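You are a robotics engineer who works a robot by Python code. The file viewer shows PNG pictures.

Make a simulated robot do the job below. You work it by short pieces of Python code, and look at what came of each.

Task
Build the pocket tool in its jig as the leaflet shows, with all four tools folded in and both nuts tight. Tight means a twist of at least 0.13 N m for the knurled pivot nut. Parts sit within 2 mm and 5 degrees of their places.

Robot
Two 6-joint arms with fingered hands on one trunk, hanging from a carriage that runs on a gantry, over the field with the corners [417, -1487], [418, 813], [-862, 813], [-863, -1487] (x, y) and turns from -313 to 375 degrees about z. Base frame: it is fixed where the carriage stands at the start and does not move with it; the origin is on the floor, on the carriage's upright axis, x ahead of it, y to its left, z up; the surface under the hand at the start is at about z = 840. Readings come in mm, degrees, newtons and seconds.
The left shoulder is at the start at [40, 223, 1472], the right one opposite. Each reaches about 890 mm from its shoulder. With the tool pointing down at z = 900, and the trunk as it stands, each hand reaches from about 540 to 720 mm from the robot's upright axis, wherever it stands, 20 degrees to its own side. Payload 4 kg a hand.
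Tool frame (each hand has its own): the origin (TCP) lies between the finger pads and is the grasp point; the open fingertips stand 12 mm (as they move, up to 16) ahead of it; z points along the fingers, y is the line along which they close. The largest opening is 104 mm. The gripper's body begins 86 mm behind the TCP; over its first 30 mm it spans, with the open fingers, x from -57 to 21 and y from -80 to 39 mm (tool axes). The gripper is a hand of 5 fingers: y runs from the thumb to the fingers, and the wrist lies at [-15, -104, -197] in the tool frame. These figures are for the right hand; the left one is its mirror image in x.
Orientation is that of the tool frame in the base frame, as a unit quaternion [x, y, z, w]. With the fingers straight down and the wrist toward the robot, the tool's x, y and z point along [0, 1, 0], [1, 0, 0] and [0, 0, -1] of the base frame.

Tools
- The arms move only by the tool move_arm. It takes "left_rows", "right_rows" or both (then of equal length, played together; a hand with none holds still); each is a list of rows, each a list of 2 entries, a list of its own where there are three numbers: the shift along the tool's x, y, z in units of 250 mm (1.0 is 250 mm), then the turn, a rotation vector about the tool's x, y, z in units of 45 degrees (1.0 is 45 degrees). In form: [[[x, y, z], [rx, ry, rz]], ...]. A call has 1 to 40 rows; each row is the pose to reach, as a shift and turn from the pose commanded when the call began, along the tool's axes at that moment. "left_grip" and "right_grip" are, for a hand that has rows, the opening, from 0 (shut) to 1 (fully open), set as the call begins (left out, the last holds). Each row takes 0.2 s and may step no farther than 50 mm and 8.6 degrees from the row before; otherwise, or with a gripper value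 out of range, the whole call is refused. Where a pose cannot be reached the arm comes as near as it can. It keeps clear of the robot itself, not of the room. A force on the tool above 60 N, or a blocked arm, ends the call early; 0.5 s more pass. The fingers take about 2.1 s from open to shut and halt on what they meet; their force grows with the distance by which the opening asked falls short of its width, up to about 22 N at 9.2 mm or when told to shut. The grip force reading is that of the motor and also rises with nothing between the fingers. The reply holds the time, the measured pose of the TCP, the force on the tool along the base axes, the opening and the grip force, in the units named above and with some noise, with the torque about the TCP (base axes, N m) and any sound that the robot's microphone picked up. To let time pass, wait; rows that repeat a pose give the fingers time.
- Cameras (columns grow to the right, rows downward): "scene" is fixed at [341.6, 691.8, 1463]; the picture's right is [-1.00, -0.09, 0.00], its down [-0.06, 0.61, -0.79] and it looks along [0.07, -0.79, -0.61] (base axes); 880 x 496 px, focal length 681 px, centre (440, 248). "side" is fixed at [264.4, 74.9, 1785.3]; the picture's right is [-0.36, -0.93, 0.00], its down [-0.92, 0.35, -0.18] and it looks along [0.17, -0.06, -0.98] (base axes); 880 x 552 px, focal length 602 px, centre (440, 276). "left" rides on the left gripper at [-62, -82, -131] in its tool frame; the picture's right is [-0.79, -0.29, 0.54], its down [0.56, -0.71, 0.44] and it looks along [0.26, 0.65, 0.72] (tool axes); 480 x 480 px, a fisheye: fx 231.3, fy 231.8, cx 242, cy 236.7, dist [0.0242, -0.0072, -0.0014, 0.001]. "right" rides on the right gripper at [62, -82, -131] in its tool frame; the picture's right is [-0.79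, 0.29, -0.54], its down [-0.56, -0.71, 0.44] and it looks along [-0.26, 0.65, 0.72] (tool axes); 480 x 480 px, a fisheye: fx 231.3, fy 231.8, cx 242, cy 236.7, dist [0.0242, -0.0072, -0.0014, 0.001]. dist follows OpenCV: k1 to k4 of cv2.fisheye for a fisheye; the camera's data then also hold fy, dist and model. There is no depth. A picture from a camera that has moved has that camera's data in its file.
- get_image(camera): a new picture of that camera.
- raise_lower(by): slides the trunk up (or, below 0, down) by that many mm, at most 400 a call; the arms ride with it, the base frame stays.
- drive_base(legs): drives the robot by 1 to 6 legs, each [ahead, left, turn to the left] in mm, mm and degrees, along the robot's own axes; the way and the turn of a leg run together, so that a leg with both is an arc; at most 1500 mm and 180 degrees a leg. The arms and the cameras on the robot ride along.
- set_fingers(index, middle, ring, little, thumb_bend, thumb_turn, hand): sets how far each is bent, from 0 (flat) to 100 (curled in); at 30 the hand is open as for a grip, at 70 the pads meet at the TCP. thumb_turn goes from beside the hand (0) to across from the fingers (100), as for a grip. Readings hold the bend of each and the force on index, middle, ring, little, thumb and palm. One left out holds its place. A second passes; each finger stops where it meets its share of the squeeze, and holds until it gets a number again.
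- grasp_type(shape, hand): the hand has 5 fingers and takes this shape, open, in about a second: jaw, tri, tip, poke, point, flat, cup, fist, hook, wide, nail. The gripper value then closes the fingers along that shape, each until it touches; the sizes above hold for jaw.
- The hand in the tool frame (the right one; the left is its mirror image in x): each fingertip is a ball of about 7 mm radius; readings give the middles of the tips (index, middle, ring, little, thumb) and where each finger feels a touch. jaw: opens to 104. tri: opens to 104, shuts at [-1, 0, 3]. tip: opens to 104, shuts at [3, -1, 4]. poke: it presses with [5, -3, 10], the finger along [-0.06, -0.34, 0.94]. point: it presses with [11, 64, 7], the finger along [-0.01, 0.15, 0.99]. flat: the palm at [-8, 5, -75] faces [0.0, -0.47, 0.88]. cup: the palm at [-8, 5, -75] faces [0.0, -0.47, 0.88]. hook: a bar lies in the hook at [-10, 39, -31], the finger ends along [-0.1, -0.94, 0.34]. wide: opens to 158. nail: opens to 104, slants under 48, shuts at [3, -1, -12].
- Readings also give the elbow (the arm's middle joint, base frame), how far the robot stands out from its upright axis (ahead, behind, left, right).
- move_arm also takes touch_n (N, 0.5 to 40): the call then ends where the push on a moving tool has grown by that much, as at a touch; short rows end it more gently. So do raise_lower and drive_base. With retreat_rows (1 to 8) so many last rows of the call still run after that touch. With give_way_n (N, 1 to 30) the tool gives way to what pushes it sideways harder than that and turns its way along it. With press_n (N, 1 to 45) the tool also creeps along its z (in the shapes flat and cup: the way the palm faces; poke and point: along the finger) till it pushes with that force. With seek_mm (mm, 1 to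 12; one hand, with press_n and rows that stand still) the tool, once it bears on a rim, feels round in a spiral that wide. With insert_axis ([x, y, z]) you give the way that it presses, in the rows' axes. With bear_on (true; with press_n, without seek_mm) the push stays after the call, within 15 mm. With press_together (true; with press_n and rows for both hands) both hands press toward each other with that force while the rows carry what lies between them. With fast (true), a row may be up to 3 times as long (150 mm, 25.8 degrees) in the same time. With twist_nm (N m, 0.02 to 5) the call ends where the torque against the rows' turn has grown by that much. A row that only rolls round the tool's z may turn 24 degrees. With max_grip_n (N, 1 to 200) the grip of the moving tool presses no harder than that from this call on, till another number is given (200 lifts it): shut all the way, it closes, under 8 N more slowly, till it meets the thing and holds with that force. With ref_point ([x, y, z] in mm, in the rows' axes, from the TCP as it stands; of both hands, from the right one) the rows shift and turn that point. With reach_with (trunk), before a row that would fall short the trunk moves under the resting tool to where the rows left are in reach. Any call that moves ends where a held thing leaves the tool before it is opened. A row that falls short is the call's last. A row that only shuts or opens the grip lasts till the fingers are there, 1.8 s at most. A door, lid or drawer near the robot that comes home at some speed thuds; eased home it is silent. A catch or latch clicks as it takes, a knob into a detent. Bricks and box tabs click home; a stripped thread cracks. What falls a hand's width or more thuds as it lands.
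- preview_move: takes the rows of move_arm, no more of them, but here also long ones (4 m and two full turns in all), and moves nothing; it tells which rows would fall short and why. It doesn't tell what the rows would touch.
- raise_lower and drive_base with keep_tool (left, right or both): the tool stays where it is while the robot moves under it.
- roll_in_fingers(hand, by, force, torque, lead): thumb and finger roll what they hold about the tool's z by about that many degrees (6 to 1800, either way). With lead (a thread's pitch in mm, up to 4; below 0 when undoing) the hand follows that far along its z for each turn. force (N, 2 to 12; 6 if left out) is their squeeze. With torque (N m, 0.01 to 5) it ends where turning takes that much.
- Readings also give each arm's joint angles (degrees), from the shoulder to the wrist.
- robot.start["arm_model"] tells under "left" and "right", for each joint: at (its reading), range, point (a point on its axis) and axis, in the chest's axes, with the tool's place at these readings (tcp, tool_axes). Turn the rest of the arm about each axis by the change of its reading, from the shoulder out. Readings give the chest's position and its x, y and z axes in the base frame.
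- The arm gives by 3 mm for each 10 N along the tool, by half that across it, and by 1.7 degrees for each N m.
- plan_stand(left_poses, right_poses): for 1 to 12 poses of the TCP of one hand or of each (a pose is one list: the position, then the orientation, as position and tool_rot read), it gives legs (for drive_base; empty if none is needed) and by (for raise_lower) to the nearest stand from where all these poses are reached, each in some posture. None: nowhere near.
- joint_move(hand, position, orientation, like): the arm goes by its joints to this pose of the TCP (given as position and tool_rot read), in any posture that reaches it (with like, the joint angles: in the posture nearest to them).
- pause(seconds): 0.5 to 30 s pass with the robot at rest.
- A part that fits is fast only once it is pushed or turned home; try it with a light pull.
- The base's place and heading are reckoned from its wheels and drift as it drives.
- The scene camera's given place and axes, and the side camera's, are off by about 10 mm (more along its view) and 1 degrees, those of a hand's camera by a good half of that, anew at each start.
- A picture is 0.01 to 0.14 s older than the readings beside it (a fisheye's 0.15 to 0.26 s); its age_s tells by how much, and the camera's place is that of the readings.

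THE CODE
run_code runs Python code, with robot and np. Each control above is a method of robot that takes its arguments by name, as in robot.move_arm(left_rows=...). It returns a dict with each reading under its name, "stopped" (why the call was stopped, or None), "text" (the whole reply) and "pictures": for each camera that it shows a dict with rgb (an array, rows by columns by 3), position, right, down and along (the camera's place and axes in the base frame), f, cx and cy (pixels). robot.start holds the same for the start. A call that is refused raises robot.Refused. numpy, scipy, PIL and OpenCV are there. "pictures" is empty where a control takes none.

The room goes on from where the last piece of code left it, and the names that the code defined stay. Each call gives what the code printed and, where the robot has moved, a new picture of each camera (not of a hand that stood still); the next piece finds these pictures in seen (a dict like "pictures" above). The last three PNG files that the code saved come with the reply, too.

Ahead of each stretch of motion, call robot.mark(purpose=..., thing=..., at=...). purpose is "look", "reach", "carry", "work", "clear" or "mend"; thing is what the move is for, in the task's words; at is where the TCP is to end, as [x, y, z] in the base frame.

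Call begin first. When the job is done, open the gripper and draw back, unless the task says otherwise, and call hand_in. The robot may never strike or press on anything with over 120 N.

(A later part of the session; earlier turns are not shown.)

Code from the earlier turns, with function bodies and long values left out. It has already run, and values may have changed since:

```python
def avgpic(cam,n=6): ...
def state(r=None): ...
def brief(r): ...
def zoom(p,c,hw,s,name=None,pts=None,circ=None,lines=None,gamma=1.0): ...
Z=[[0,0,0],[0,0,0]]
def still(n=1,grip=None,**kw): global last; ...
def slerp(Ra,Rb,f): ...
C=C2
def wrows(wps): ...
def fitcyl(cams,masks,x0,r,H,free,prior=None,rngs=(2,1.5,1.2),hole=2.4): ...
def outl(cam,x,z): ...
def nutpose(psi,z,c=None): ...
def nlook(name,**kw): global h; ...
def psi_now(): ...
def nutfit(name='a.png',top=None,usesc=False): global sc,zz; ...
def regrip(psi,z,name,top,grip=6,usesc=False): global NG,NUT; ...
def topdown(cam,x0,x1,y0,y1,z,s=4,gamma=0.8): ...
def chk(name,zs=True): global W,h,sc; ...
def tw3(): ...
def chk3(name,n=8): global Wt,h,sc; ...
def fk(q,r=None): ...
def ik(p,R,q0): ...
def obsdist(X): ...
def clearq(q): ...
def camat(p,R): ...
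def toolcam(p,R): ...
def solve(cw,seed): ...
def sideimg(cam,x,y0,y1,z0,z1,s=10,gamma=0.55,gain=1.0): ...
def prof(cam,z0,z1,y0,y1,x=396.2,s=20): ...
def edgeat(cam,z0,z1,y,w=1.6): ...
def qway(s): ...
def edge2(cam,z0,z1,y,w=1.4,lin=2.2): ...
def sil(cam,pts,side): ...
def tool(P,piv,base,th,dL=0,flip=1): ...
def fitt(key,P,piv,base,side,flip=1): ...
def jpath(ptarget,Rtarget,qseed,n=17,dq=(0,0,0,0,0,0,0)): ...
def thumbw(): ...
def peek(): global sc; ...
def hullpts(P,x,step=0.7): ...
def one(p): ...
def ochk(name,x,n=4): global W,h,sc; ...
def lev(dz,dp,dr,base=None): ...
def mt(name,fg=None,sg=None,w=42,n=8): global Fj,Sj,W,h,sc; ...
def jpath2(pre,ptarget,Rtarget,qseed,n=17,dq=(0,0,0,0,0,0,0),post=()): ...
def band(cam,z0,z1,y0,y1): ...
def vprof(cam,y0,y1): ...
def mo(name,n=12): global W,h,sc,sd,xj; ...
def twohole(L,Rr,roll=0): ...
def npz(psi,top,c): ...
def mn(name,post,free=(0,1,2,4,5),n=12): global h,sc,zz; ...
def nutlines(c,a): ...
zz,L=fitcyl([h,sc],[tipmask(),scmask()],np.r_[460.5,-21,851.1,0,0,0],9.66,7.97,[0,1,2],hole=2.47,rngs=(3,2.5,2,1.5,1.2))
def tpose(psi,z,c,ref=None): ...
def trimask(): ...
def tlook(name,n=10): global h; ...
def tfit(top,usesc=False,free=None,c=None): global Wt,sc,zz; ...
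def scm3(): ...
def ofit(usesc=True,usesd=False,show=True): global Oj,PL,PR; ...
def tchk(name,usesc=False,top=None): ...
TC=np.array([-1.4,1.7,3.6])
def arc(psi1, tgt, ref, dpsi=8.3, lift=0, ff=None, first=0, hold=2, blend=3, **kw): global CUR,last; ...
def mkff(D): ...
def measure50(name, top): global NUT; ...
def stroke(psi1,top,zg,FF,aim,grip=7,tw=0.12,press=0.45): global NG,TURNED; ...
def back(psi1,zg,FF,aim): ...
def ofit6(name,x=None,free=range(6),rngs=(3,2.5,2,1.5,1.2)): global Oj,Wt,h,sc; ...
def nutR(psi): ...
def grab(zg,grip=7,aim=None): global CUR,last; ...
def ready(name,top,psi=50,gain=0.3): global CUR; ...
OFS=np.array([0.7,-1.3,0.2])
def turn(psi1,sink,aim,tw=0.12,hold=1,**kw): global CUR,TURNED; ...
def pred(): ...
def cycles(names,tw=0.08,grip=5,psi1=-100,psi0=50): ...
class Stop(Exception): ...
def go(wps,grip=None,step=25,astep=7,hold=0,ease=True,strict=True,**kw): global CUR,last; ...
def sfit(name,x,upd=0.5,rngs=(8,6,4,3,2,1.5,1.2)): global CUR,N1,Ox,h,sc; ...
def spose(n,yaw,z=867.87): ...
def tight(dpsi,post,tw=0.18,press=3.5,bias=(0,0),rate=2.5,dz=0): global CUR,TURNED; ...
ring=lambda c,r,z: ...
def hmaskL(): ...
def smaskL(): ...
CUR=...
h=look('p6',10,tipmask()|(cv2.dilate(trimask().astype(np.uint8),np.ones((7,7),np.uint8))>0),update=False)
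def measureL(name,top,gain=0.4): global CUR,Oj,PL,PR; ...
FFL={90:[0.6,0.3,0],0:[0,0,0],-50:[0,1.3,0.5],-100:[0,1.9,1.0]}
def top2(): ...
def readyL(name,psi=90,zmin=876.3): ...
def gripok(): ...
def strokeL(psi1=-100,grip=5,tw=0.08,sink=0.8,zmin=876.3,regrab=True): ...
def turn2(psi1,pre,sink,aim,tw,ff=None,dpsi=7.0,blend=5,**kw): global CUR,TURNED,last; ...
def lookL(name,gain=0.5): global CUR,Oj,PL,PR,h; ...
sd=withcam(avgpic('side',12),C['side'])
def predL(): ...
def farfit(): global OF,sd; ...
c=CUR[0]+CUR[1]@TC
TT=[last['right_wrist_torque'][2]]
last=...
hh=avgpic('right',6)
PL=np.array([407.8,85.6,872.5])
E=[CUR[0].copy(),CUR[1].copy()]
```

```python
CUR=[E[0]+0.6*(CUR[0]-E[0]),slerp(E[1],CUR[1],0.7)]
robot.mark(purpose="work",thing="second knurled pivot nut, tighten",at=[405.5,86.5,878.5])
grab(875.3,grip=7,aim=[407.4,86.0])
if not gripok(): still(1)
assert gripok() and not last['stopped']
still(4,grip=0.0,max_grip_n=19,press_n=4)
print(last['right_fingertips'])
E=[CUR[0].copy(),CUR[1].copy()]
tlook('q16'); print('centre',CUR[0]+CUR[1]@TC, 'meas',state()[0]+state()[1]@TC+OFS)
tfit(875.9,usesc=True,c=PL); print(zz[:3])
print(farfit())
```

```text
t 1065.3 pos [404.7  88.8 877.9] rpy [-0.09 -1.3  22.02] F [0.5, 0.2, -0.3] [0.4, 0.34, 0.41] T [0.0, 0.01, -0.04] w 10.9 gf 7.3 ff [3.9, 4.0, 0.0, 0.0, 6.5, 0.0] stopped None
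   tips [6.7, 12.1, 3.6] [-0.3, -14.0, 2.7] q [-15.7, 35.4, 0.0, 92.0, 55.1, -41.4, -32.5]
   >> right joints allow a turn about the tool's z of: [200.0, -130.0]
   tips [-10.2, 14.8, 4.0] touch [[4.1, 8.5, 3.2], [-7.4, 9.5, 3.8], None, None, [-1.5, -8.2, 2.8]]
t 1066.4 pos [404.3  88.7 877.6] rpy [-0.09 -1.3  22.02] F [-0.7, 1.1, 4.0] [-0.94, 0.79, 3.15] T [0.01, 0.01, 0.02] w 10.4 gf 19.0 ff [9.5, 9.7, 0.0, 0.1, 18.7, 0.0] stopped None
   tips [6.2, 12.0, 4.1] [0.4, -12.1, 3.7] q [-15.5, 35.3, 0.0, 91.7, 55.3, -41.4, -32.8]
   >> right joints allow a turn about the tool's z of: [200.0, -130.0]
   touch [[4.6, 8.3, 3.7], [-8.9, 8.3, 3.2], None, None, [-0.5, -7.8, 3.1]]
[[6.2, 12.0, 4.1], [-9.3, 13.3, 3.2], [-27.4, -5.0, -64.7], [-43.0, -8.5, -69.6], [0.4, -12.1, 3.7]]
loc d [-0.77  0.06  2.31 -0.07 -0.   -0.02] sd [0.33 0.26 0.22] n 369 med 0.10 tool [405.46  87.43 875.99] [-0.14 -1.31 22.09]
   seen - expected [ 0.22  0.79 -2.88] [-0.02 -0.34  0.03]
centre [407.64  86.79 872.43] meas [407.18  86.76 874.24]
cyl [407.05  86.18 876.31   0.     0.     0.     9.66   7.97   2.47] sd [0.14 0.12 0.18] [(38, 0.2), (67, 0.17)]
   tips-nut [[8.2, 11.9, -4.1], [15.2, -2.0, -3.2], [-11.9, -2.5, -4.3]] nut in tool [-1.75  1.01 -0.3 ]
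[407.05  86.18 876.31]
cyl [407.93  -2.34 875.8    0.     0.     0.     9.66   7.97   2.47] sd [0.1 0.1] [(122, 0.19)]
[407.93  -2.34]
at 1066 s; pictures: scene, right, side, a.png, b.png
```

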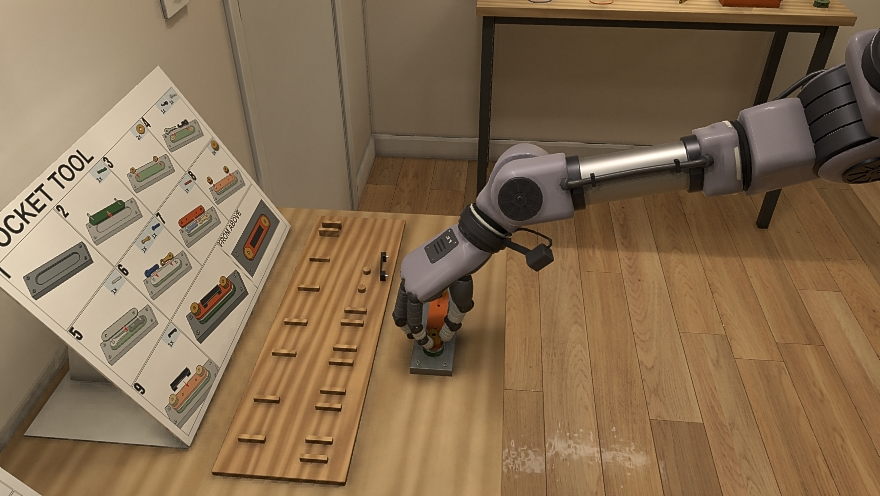

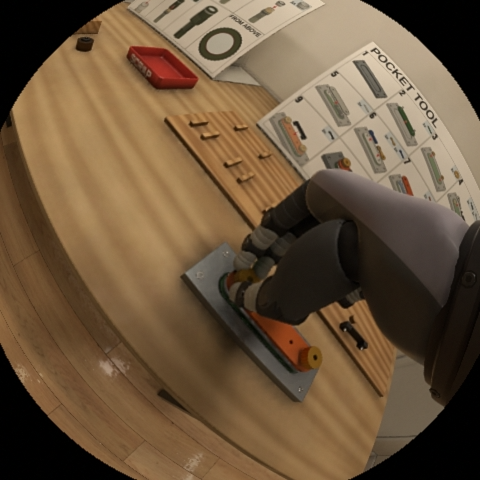

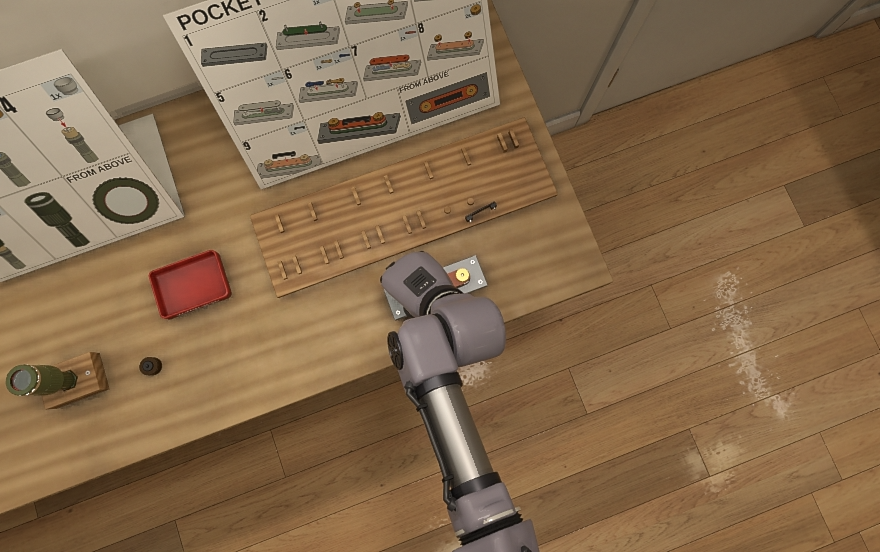

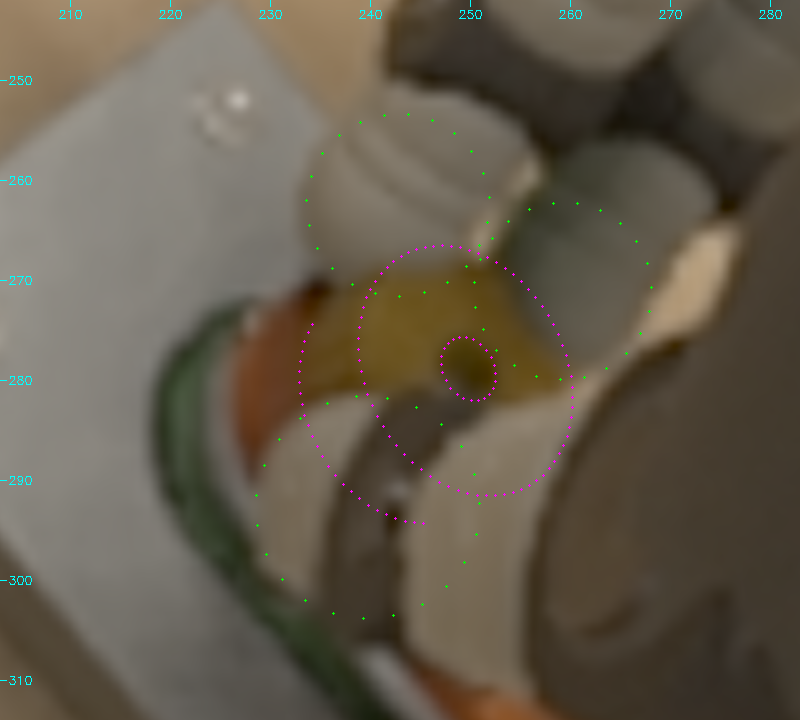

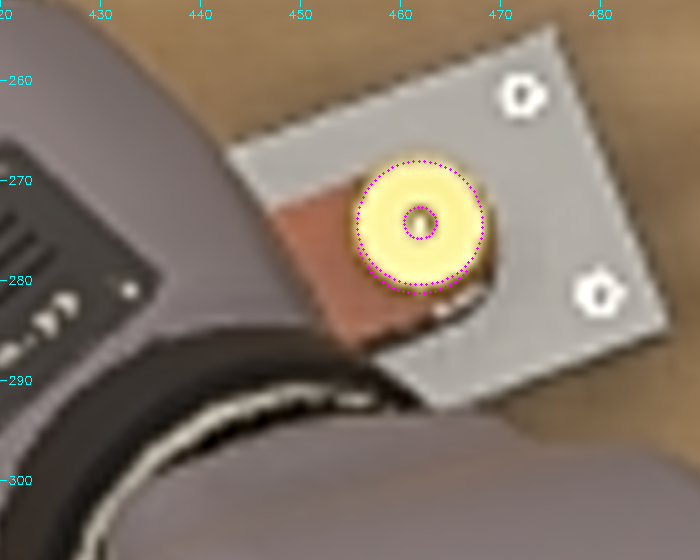

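```python
# commanded pose lies about 1 mm under the seen one while pressing
CUR=[CUR[0]+[0,0,-0.4],CUR[1]]
t=tpose(22,875.2,[407.3,86.1])
last=robot.move_arm(right_rows=[Z]+wrows([t]*3),right_grip=21/104); brief(last); assert not last['stopped']; CUR=[t[0],t[1]]
E=[CUR[0].copy(),CUR[1].copy()]
tlook('q17'); print('centre',CUR[0]+CUR[1]@TC, 'meas',state()[0]+state()[1]@TC+OFS)
tfit(875.9,usesc=True,c=PL); print(zz[:3])
```

```text
t 1068.6 pos [404.3  86.6 879.9] rpy [ 0.1  -0.76 22.17] F [0.0, -0.2, 0.9] [0.02, -0.36, -0.18] T [0.0, 0.0, -0.01] w 22.0 gf 0.2 ff [0.0, 0.1, 0.1, 0.1, 0.0, 0.0] stopped None
   tips [6.8, 18.3, 4.5] [0.1, -18.6, 3.6] q [-15.6, 35.6, 0.0, 92.1, 55.0, -42.0, -32.1]
   >> right joints allow a turn about the tool's z of: [200.0, -130.0]
loc d [ 0.34 -0.46  0.79 -0.06 -0.03  0.03] sd [0.34 0.27 0.23] n 371 med 0.13 tool [404.42  85.74 878.32] [ 0.1  -0.7  22.08]
   seen - expected [-0.72 -1.   -0.45] [-0.02  0.32  0.09]
centre [406.56  85.1  874.74] meas [407.14  84.67 876.52]
cyl [407.51  85.68 876.15   0.     0.     0.     9.66   7.97   2.47] sd [0.09 0.07 0.12] [(88, 0.17), (118, 0.15)]
   tips-nut [[12.3, 13.6, -2.1], [18.2, -1.5, -1.6], [-19.4, -6.5, -1.6]] nut in tool [-1.21  2.81  2.21]
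[407.51  85.68 876.15]
at 1069 s; pictures: scene, right, side, a.png, b.png
```

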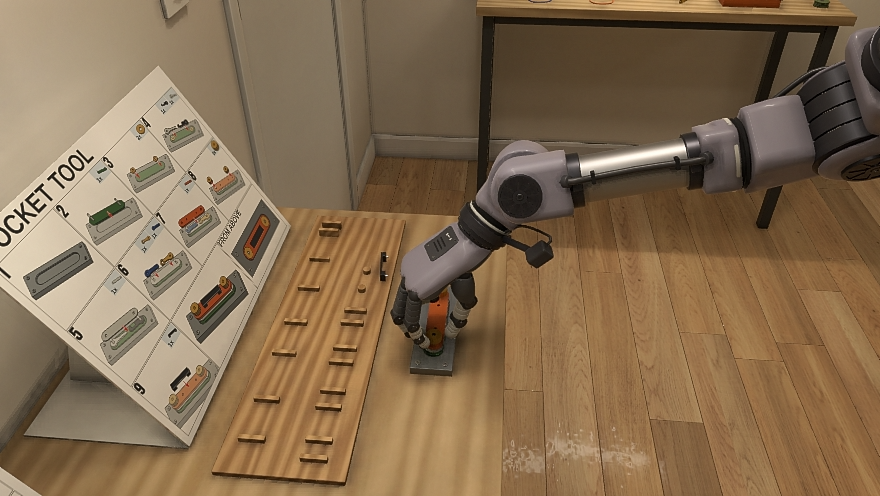

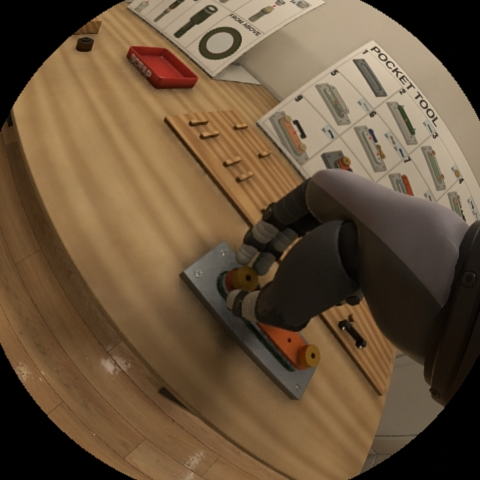

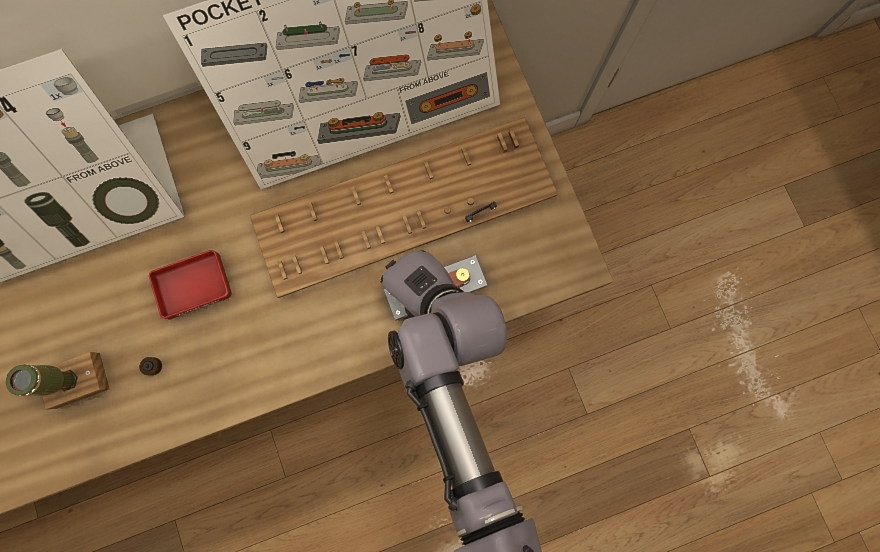

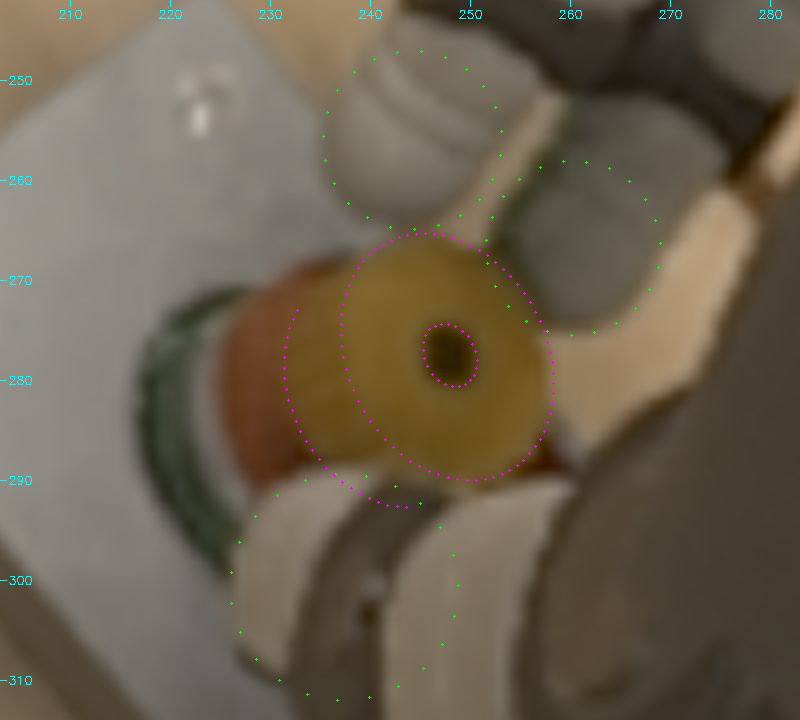

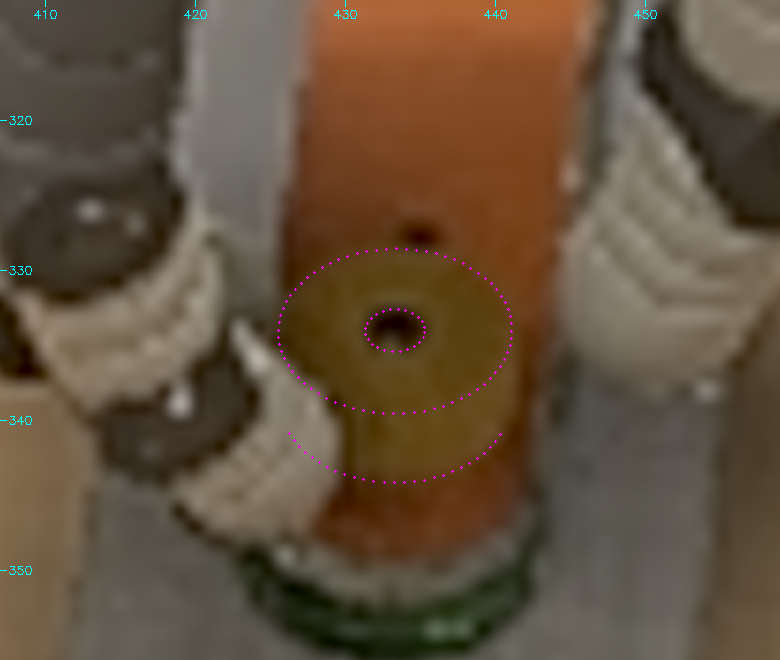

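```python
CUR=[E[0]+0.6*(CUR[0]-E[0]),slerp(E[1],CUR[1],0.5)]
grab(875.3,grip=19,aim=[407.6,85.8])
E=[CUR[0].copy(),CUR[1].copy()]
tlook('q18'); print('centre',CUR[0]+CUR[1]@TC, 'meas',state()[0]+state()[1]@TC+OFS)
tfit(875.9,usesc=True,c=PL); print(zz[:3])
```

```text
t 1069.9 pos [404.9  89.1 880.3] rpy [ 0.1  -0.76 22.27] F [-0.3, 1.4, 1.6] [0.63, 0.8, 0.65] T [0.01, -0.01, -0.01] w 11.9 gf 16.5 ff [5.6, 6.3, 0.1, 0.1, 10.8, 0.1] stopped None
   tips [5.8, 11.7, 3.6] [0.8, -12.9, 2.1] q [-15.6, 35.5, 0.0, 92.4, 54.6, -42.3, -31.7]
   >> right joints allow a turn about the tool's z of: [200.0, -130.0]
   tips [-9.6, 12.8, 4.1] touch [[3.8, 7.4, 4.4], [-8.9, 8.0, 4.1], None, None, [-1.0, -9.0, 4.5]]
loc d [ 0.15  1.71  2.1  -0.04  0.   -0.05] sd [0.34 0.27 0.24] n 371 med 0.12 tool [405.67  87.31 879.49] [ 0.08 -0.77 22.12]
   seen - expected [0.23 0.87 0.62] [-0.02  0.24  0.08]
centre [407.81  86.67 875.91] meas [407.75  87.17 876.92]
cyl [406.81  85.34 875.94   0.     0.     0.     9.66   7.97   2.47] sd [0.17 0.16 0.23] [(35, 0.31), (71, 0.3)]
   tips-nut [[8.5, 12.1, 0.1], [15.3, -1.7, -0.4], [-12.4, -1.8, 1.3]] nut in tool [-2.26  0.27  3.55]
[406.81  85.34 875.94]
at 1070 s; pictures: scene, right, side, a.png, b.png
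```

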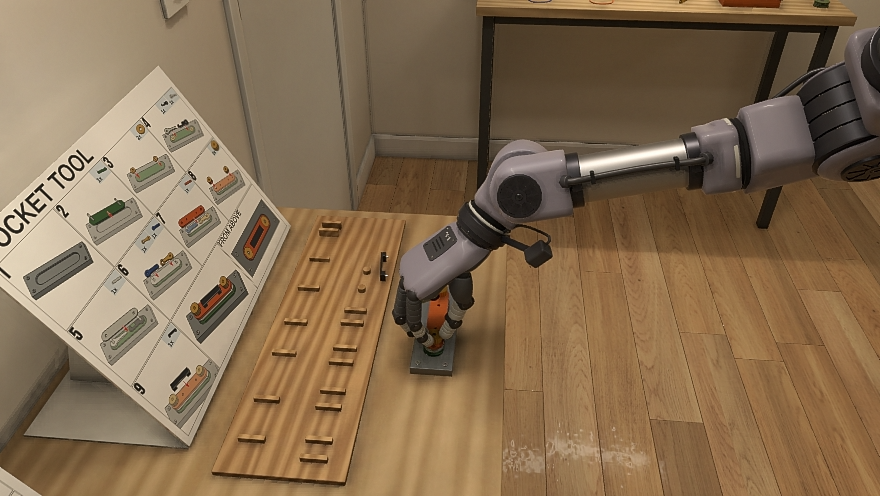

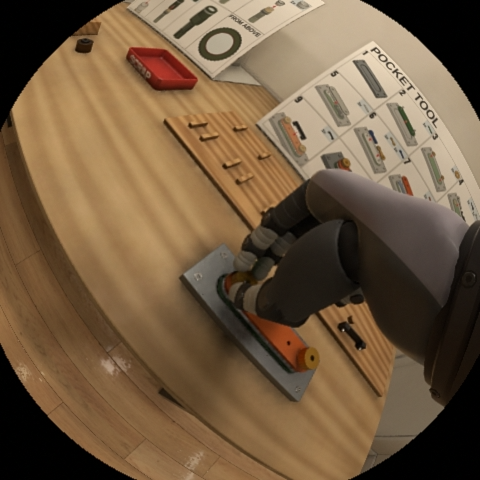

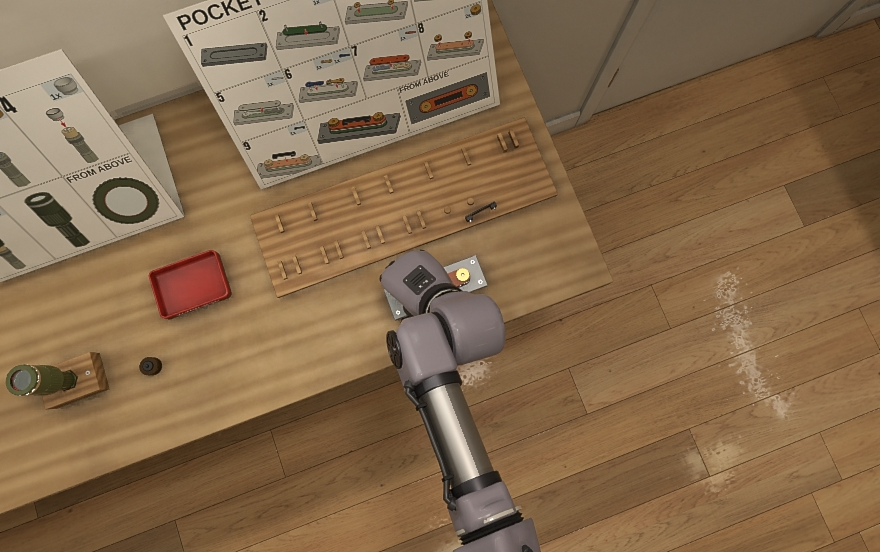

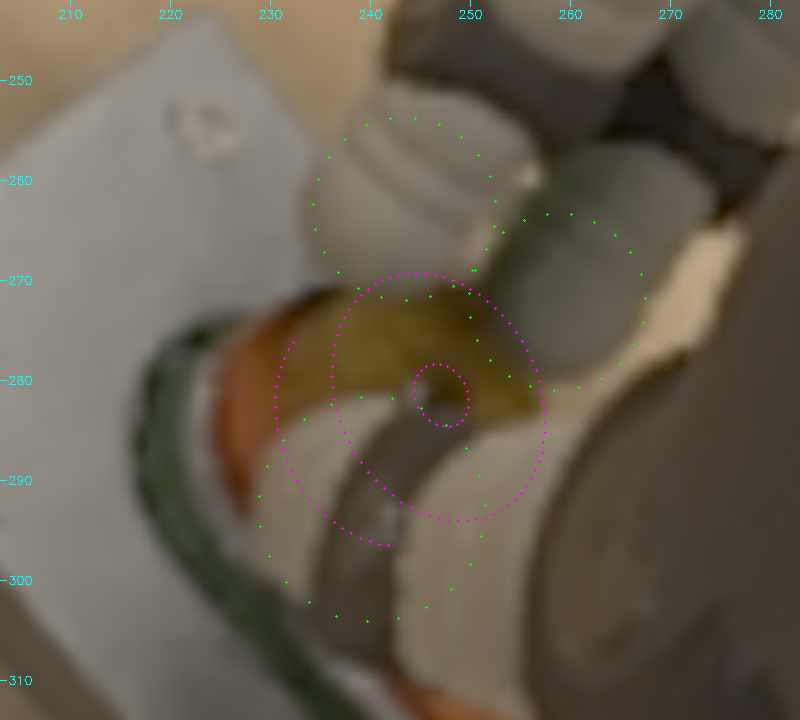

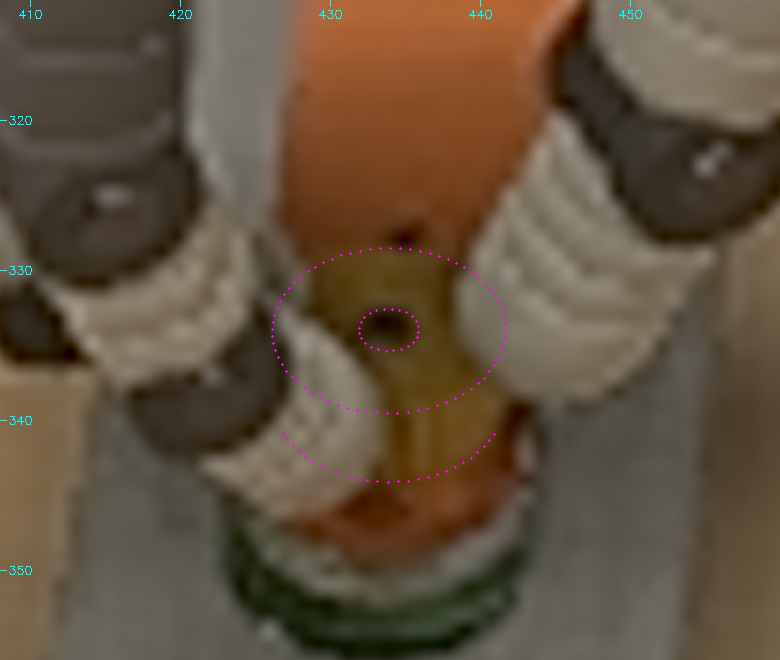

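```python
CUR=[E[0]+0.4*(CUR[0]-E[0]),slerp(E[1],CUR[1],0.5)]
c=CUR[0]+CUR[1]@TC; print(c)
turn2(-22,1.1,0.05,[c[0]+0.2,c[1]-0.4],0.15,ff=mkff(FFL),dpsi=5,blend=2)
print(farfit())
E=[CUR[0].copy(),CUR[1].copy()]
tlook('q19'); print('centre',CUR[0]+CUR[1]@TC, 'meas',state()[0]+state()[1]@TC+OFS)
zoom(h,(243,278),(40,36),10,'a.png',gamma=0.6)
```

```text
[407.68  86.15 875.54]
t 1073.2 pos [409.7  89.9 884.5] rpy [  0.59  -0.96 -21.45] F [2.9, 6.4, 10.3] [3.24, 6.81, 9.74] T [0.03, -0.04, 0.11] w 7.8 gf 19.6 ff [11.6, 10.8, 0.1, 0.0, 18.8, 0.0] stopped None
   tips [5.5, 4.9, 1.5] [-5.0, -8.0, 1.4] q [-17.1, 21.8, 0.0, 94.0, 1.5, -42.4, 33.3]
   >> right joints allow a turn about the tool's z of: [160.0, -180.0]
   turned 1684 [[5.5, 4.9, 1.5], [-10.3, 11.0, 2.9], [-27.3, -4.0, -66.3], [-43.4, -7.8, -70.3], [-5.0, -8.0, 1.4]] [[2.1, 5.4, 9.2], [-7.3, 8.2, 8.3], None, None, [-5.0, -10.2, 9.1]]
cyl [408.19  -2.92 875.8    0.     0.     0.     9.66   7.97   2.47] sd [0.11 0.11] [(122, 0.21)]
[408.19  -2.92]
loc d [ 0.06  0.71 -0.21 -0.01 -0.01  0.06] sd [0.32 0.39 0.35] n 306 med 0.23 tool [409.61  88.83 883.28] [  0.41  -0.94 -21.5 ]
   seen - expected [2.83 1.12 5.32] [ 0.41 -0.09  0.51]
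centre [410.74  86.91 879.7 ] meas [411.54  86.69 881.11]
at 1073 s; pictures: scene, right, side, b.png, a.png
```

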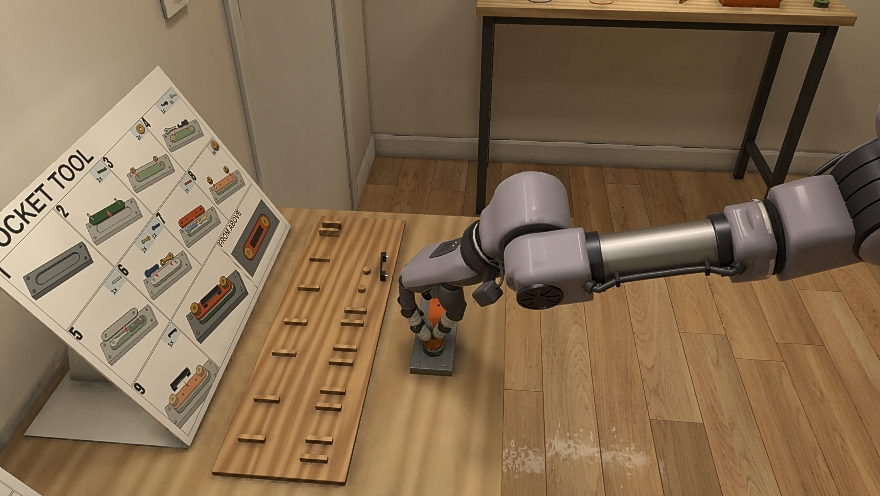

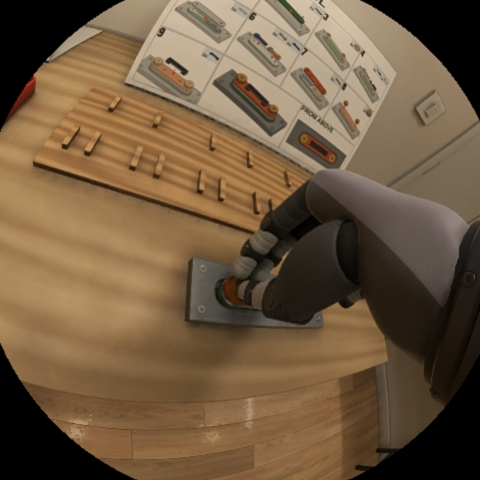

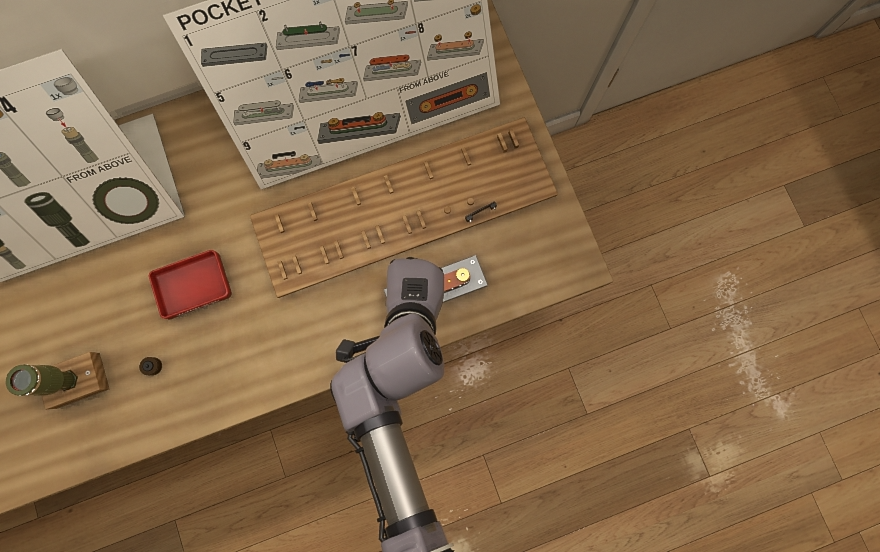

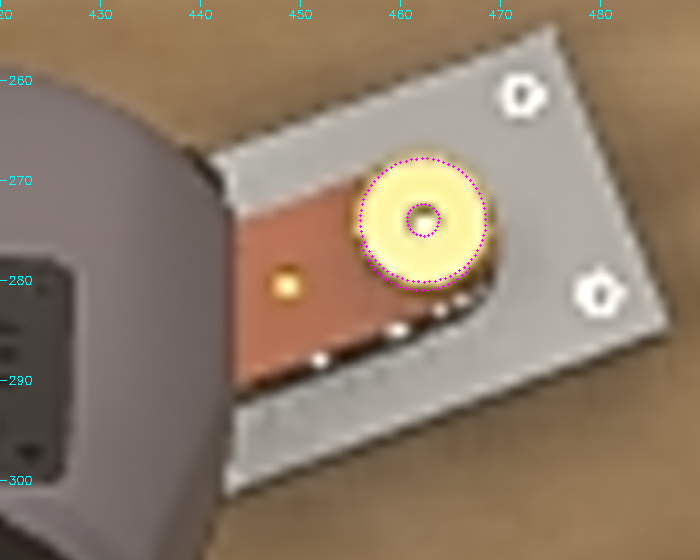

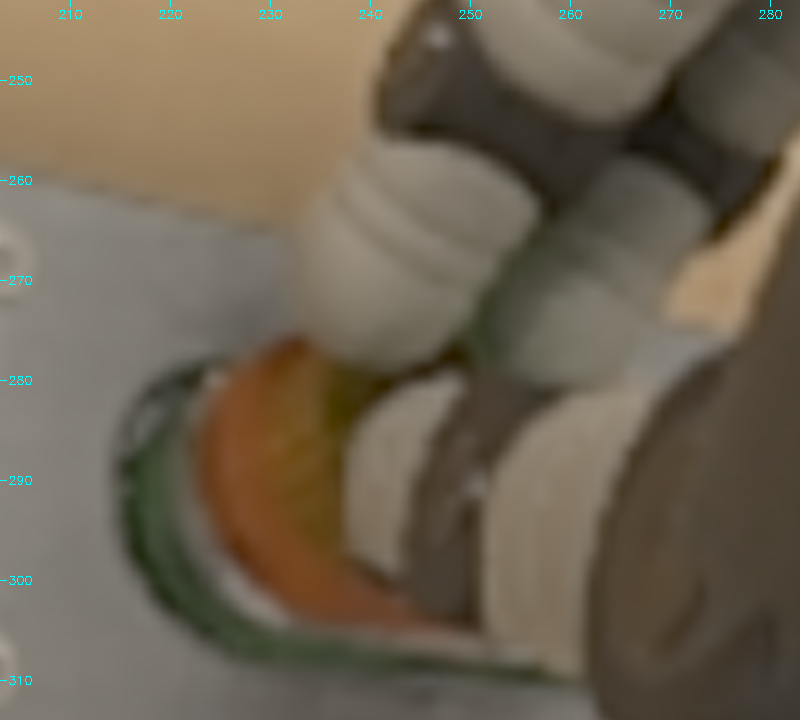

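```python
CUR=[E[0].copy(),E[1].copy()]
TILT=0.0
robot.mark(purpose="work",thing="second knurled pivot nut, new grip",at=[406,86.5,878])
t0=tpose(-22,878.5,[408.0,85.8]); 
ws=[t0,t0]+[tpose(p,z,[407.6,85.7]) for p,z in ((-18,878),(-11,877),(-4,876),(3,875.2),(9,874.7),(13,874.5),(13,874.5),(13,874.5))]
last=robot.move_arm(right_rows=wrows(ws),right_grip=24/104); brief(last); assert not last['stopped']; CUR=list(ws[-1])
E=[CUR[0].copy(),CUR[1].copy()]
tlook('q20'); print('centre',CUR[0]+CUR[1]@TC, 'meas',state()[0]+state()[1]@TC+OFS)
tfit(875.9,usesc=True,c=PL); print(zz[:3])
print(farfit())
```

```text
t 1075.3 pos [404.7  88.6 878.9] rpy [ 0.23 -0.11 12.75] F [0.4, 0.6, 0.0] [0.11, 0.22, 0.03] T [0.02, 0.05, -0.01] w 23.0 gf 0.0 ff [0.0, 0.0, 0.0, 0.1, 0.0, 0.0] stopped None
   tips [6.7, 19.2, 3.6] [1.2, -20.2, 3.2] q [-16.6, 32.7, 0.0, 93.5, 42.9, -40.5, -17.2]
   >> right joints allow a turn about the tool's z of: [190.0, -140.0]
loc d [ 0.68  1.55  0.43 -0.11 -0.05  0.05] sd [0.34 0.27 0.22] n 351 med 0.12 tool [405.86  85.55 878.49] [-0.01  0.02 12.78]
   seen - expected [ 0.23 -1.13  0.39] [-0.01  0.02 -0.22]
centre [407.83  84.56 874.89] meas [407.37  86.33 875.5 ]
cyl [407.72  85.53 876.04   0.     0.     0.     9.66   7.97   2.47] sd [0.09 0.08 0.13] [(97, 0.16), (121, 0.13)]
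   tips-nut [[16.4, 11.0, -1.2], [19.6, -5.7, -1.5], [-20.9, -3.1, -0.8]] nut in tool [-0.43  1.81  2.44]
[407.72  85.53 876.04]
cyl [408.63  -2.77 875.8    0.     0.     0.     9.66   7.97   2.47] sd [0.11 0.1 ] [(122, 0.23)]
[408.63  -2.77]
at 1075 s; pictures: scene, right, side, a.png, b.png
```

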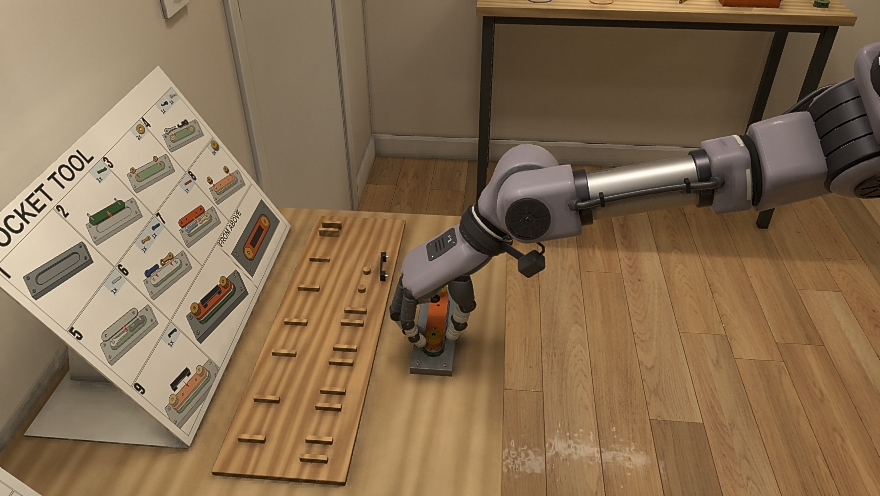

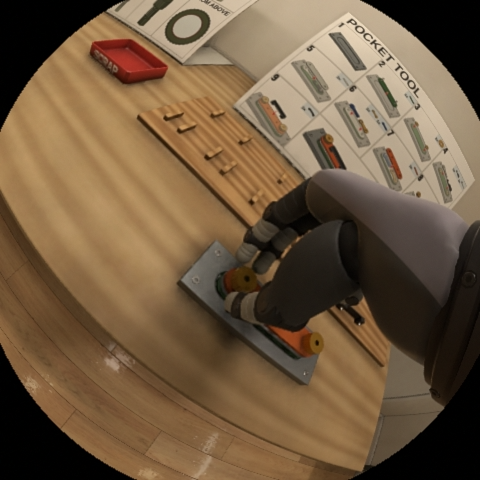

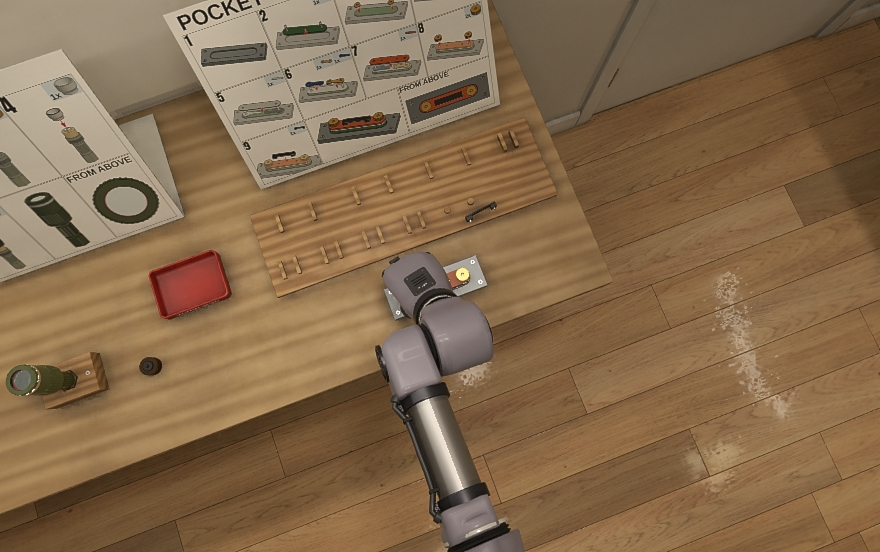

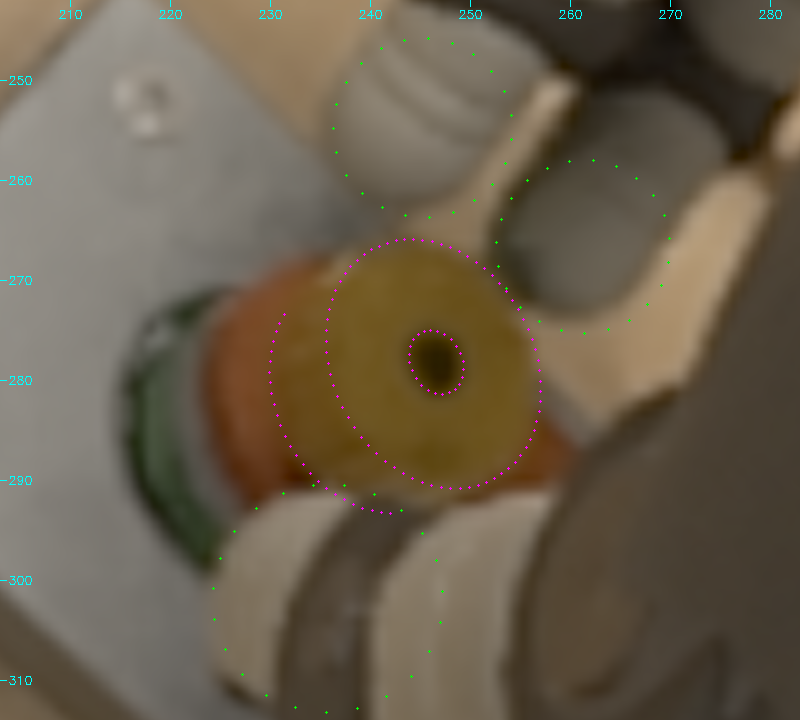

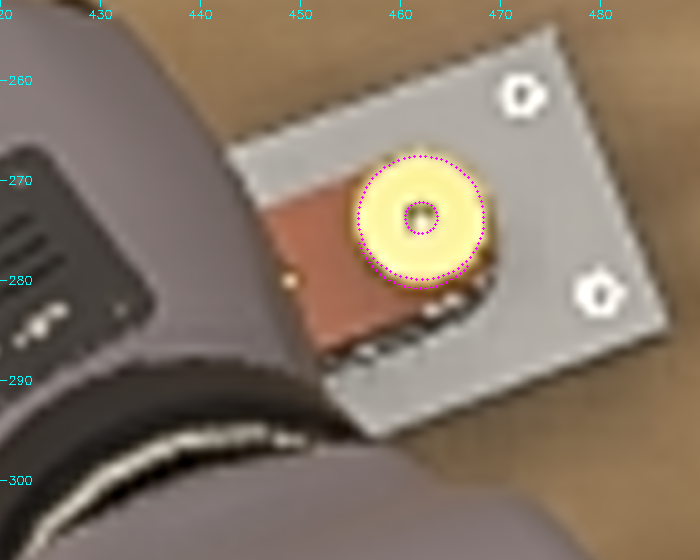

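```python
z1,L=fitcyl([h,sd],[trimask(),None],np.r_[408.3,-2.5,875.8,0,0,0],9.66,7.97,[0,1,2],hole=2.47,rngs=(3,2,1.5,1.2))
zoom(h,(300,340),(40,45),10,'a.png',gamma=0.6,lines=[L[0]])
z1,L=fitcyl([C['q15']],[trimask()],np.r_[408.3,-2.5,875.8,0,0,0],9.66,7.97,[0,1],hole=2.47,rngs=(3,2,1.5,1.2))
z1,L=fitcyl([h],[trimask()],np.r_[408.3,-2.5,875.8,0,0,0],9.66,7.97,[0,1],hole=2.47,rngs=(3,2,1.5,1.2))
```

```text
cyl [409.03  -2.71 875.15   0.     0.     0.     9.66   7.97   2.47] sd [0.09 0.1  0.12] [(121, 0.13), (122, 0.21)]
cyl [407.81  -1.61 875.8    0.     0.     0.     9.66   7.97   2.47] sd [0.07 0.08] [(111, 0.18)]
cyl [408.62  -2.01 875.8    0.     0.     0.     9.66   7.97   2.47] sd [0.07 0.08] [(121, 0.11)]
at 1075 s; pictures: a.png
```

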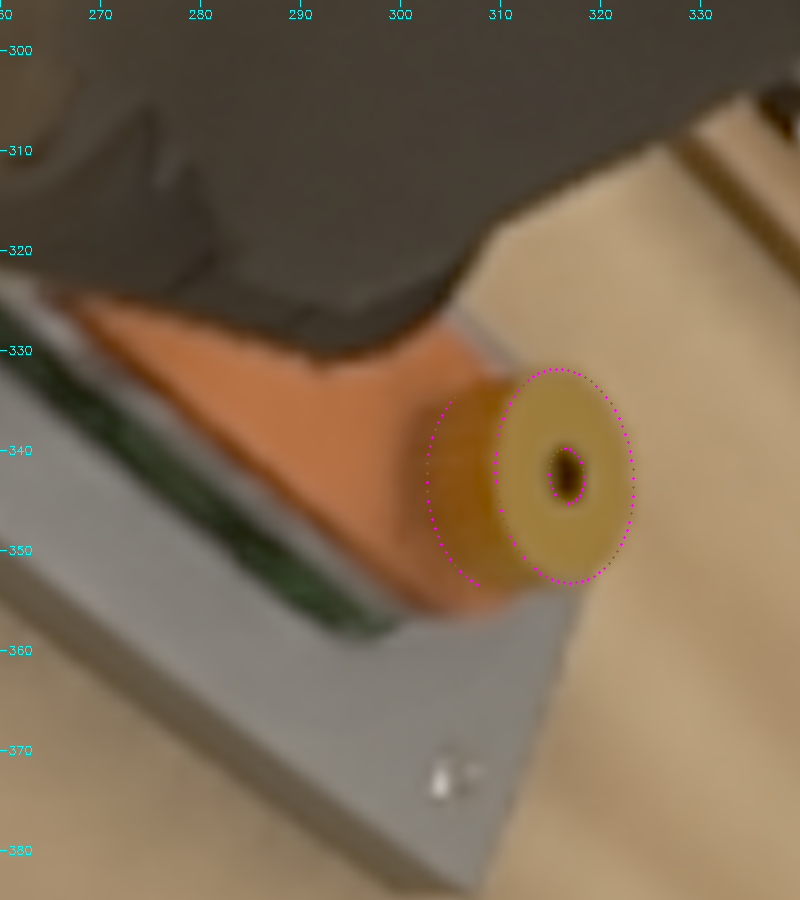

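```python
CUR=[E[0]+0.5*(CUR[0]-E[0]),slerp(E[1],CUR[1],0.5)]
robot.mark(purpose="work",thing="second knurled pivot nut, tighten",at=[406,86.5,877.5])
grab(874.2,grip=22,aim=[407.7,85.6])
E=[CUR[0].copy(),CUR[1].copy()]
tlook('q21'); print('centre',CUR[0]+CUR[1]@TC, 'meas',state()[0]+state()[1]@TC+OFS)
tfit(875.9,usesc=True,c=PL); print(zz[:3])
```

```text
t 1076.9 pos [404.5  87.7 877.2] rpy [ 0.16 -0.02 13.24] F [0.2, 0.9, 0.1] [0.34, 1.08, -0.18] T [0.01, 0.03, -0.02] w 11.0 gf 22.0 ff [10.3, 10.9, 0.0, 0.0, 19.6, 0.0] stopped None
   tips [6.5, 11.2, 3.7] [0.5, -13.4, 2.1] q [-16.4, 32.7, 0.0, 93.3, 43.4, -40.5, -18.0]
   >> right joints allow a turn about the tool's z of: [190.0, -140.0]
   tips [-10.4, 13.4, 3.3] touch [[5.0, 8.0, 3.9], [-8.1, 8.6, 2.4], None, None, [-0.9, -8.0, 1.9]]
loc d [-0.67  1.21  0.79 -0.1  -0.03 -0.02] sd [0.34 0.27 0.22] n 359 med 0.12 tool [405.94  86.57 877.07] [ 0.12 -0.03 13.07]
   seen - expected [ 0.21 -0.02 -0.73] [0.13 0.   0.18]
centre [407.91  85.6  873.46] meas [407.17  85.44 873.8 ]
cyl [407.49  85.66 876.38   0.     0.     0.     9.66   7.97   2.47] sd [0.13 0.14 0.19] [(31, 0.13), (72, 0.15)]
   tips-nut [[8.9, 10.0, -3.0], [14.8, -6.0, -2.6], [-13.7, -1.4, -1.4]] nut in tool [-1.23  1.3   0.68]
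[407.49  85.66 876.38]
at 1077 s; pictures: scene, right, side, a.png, b.png
```

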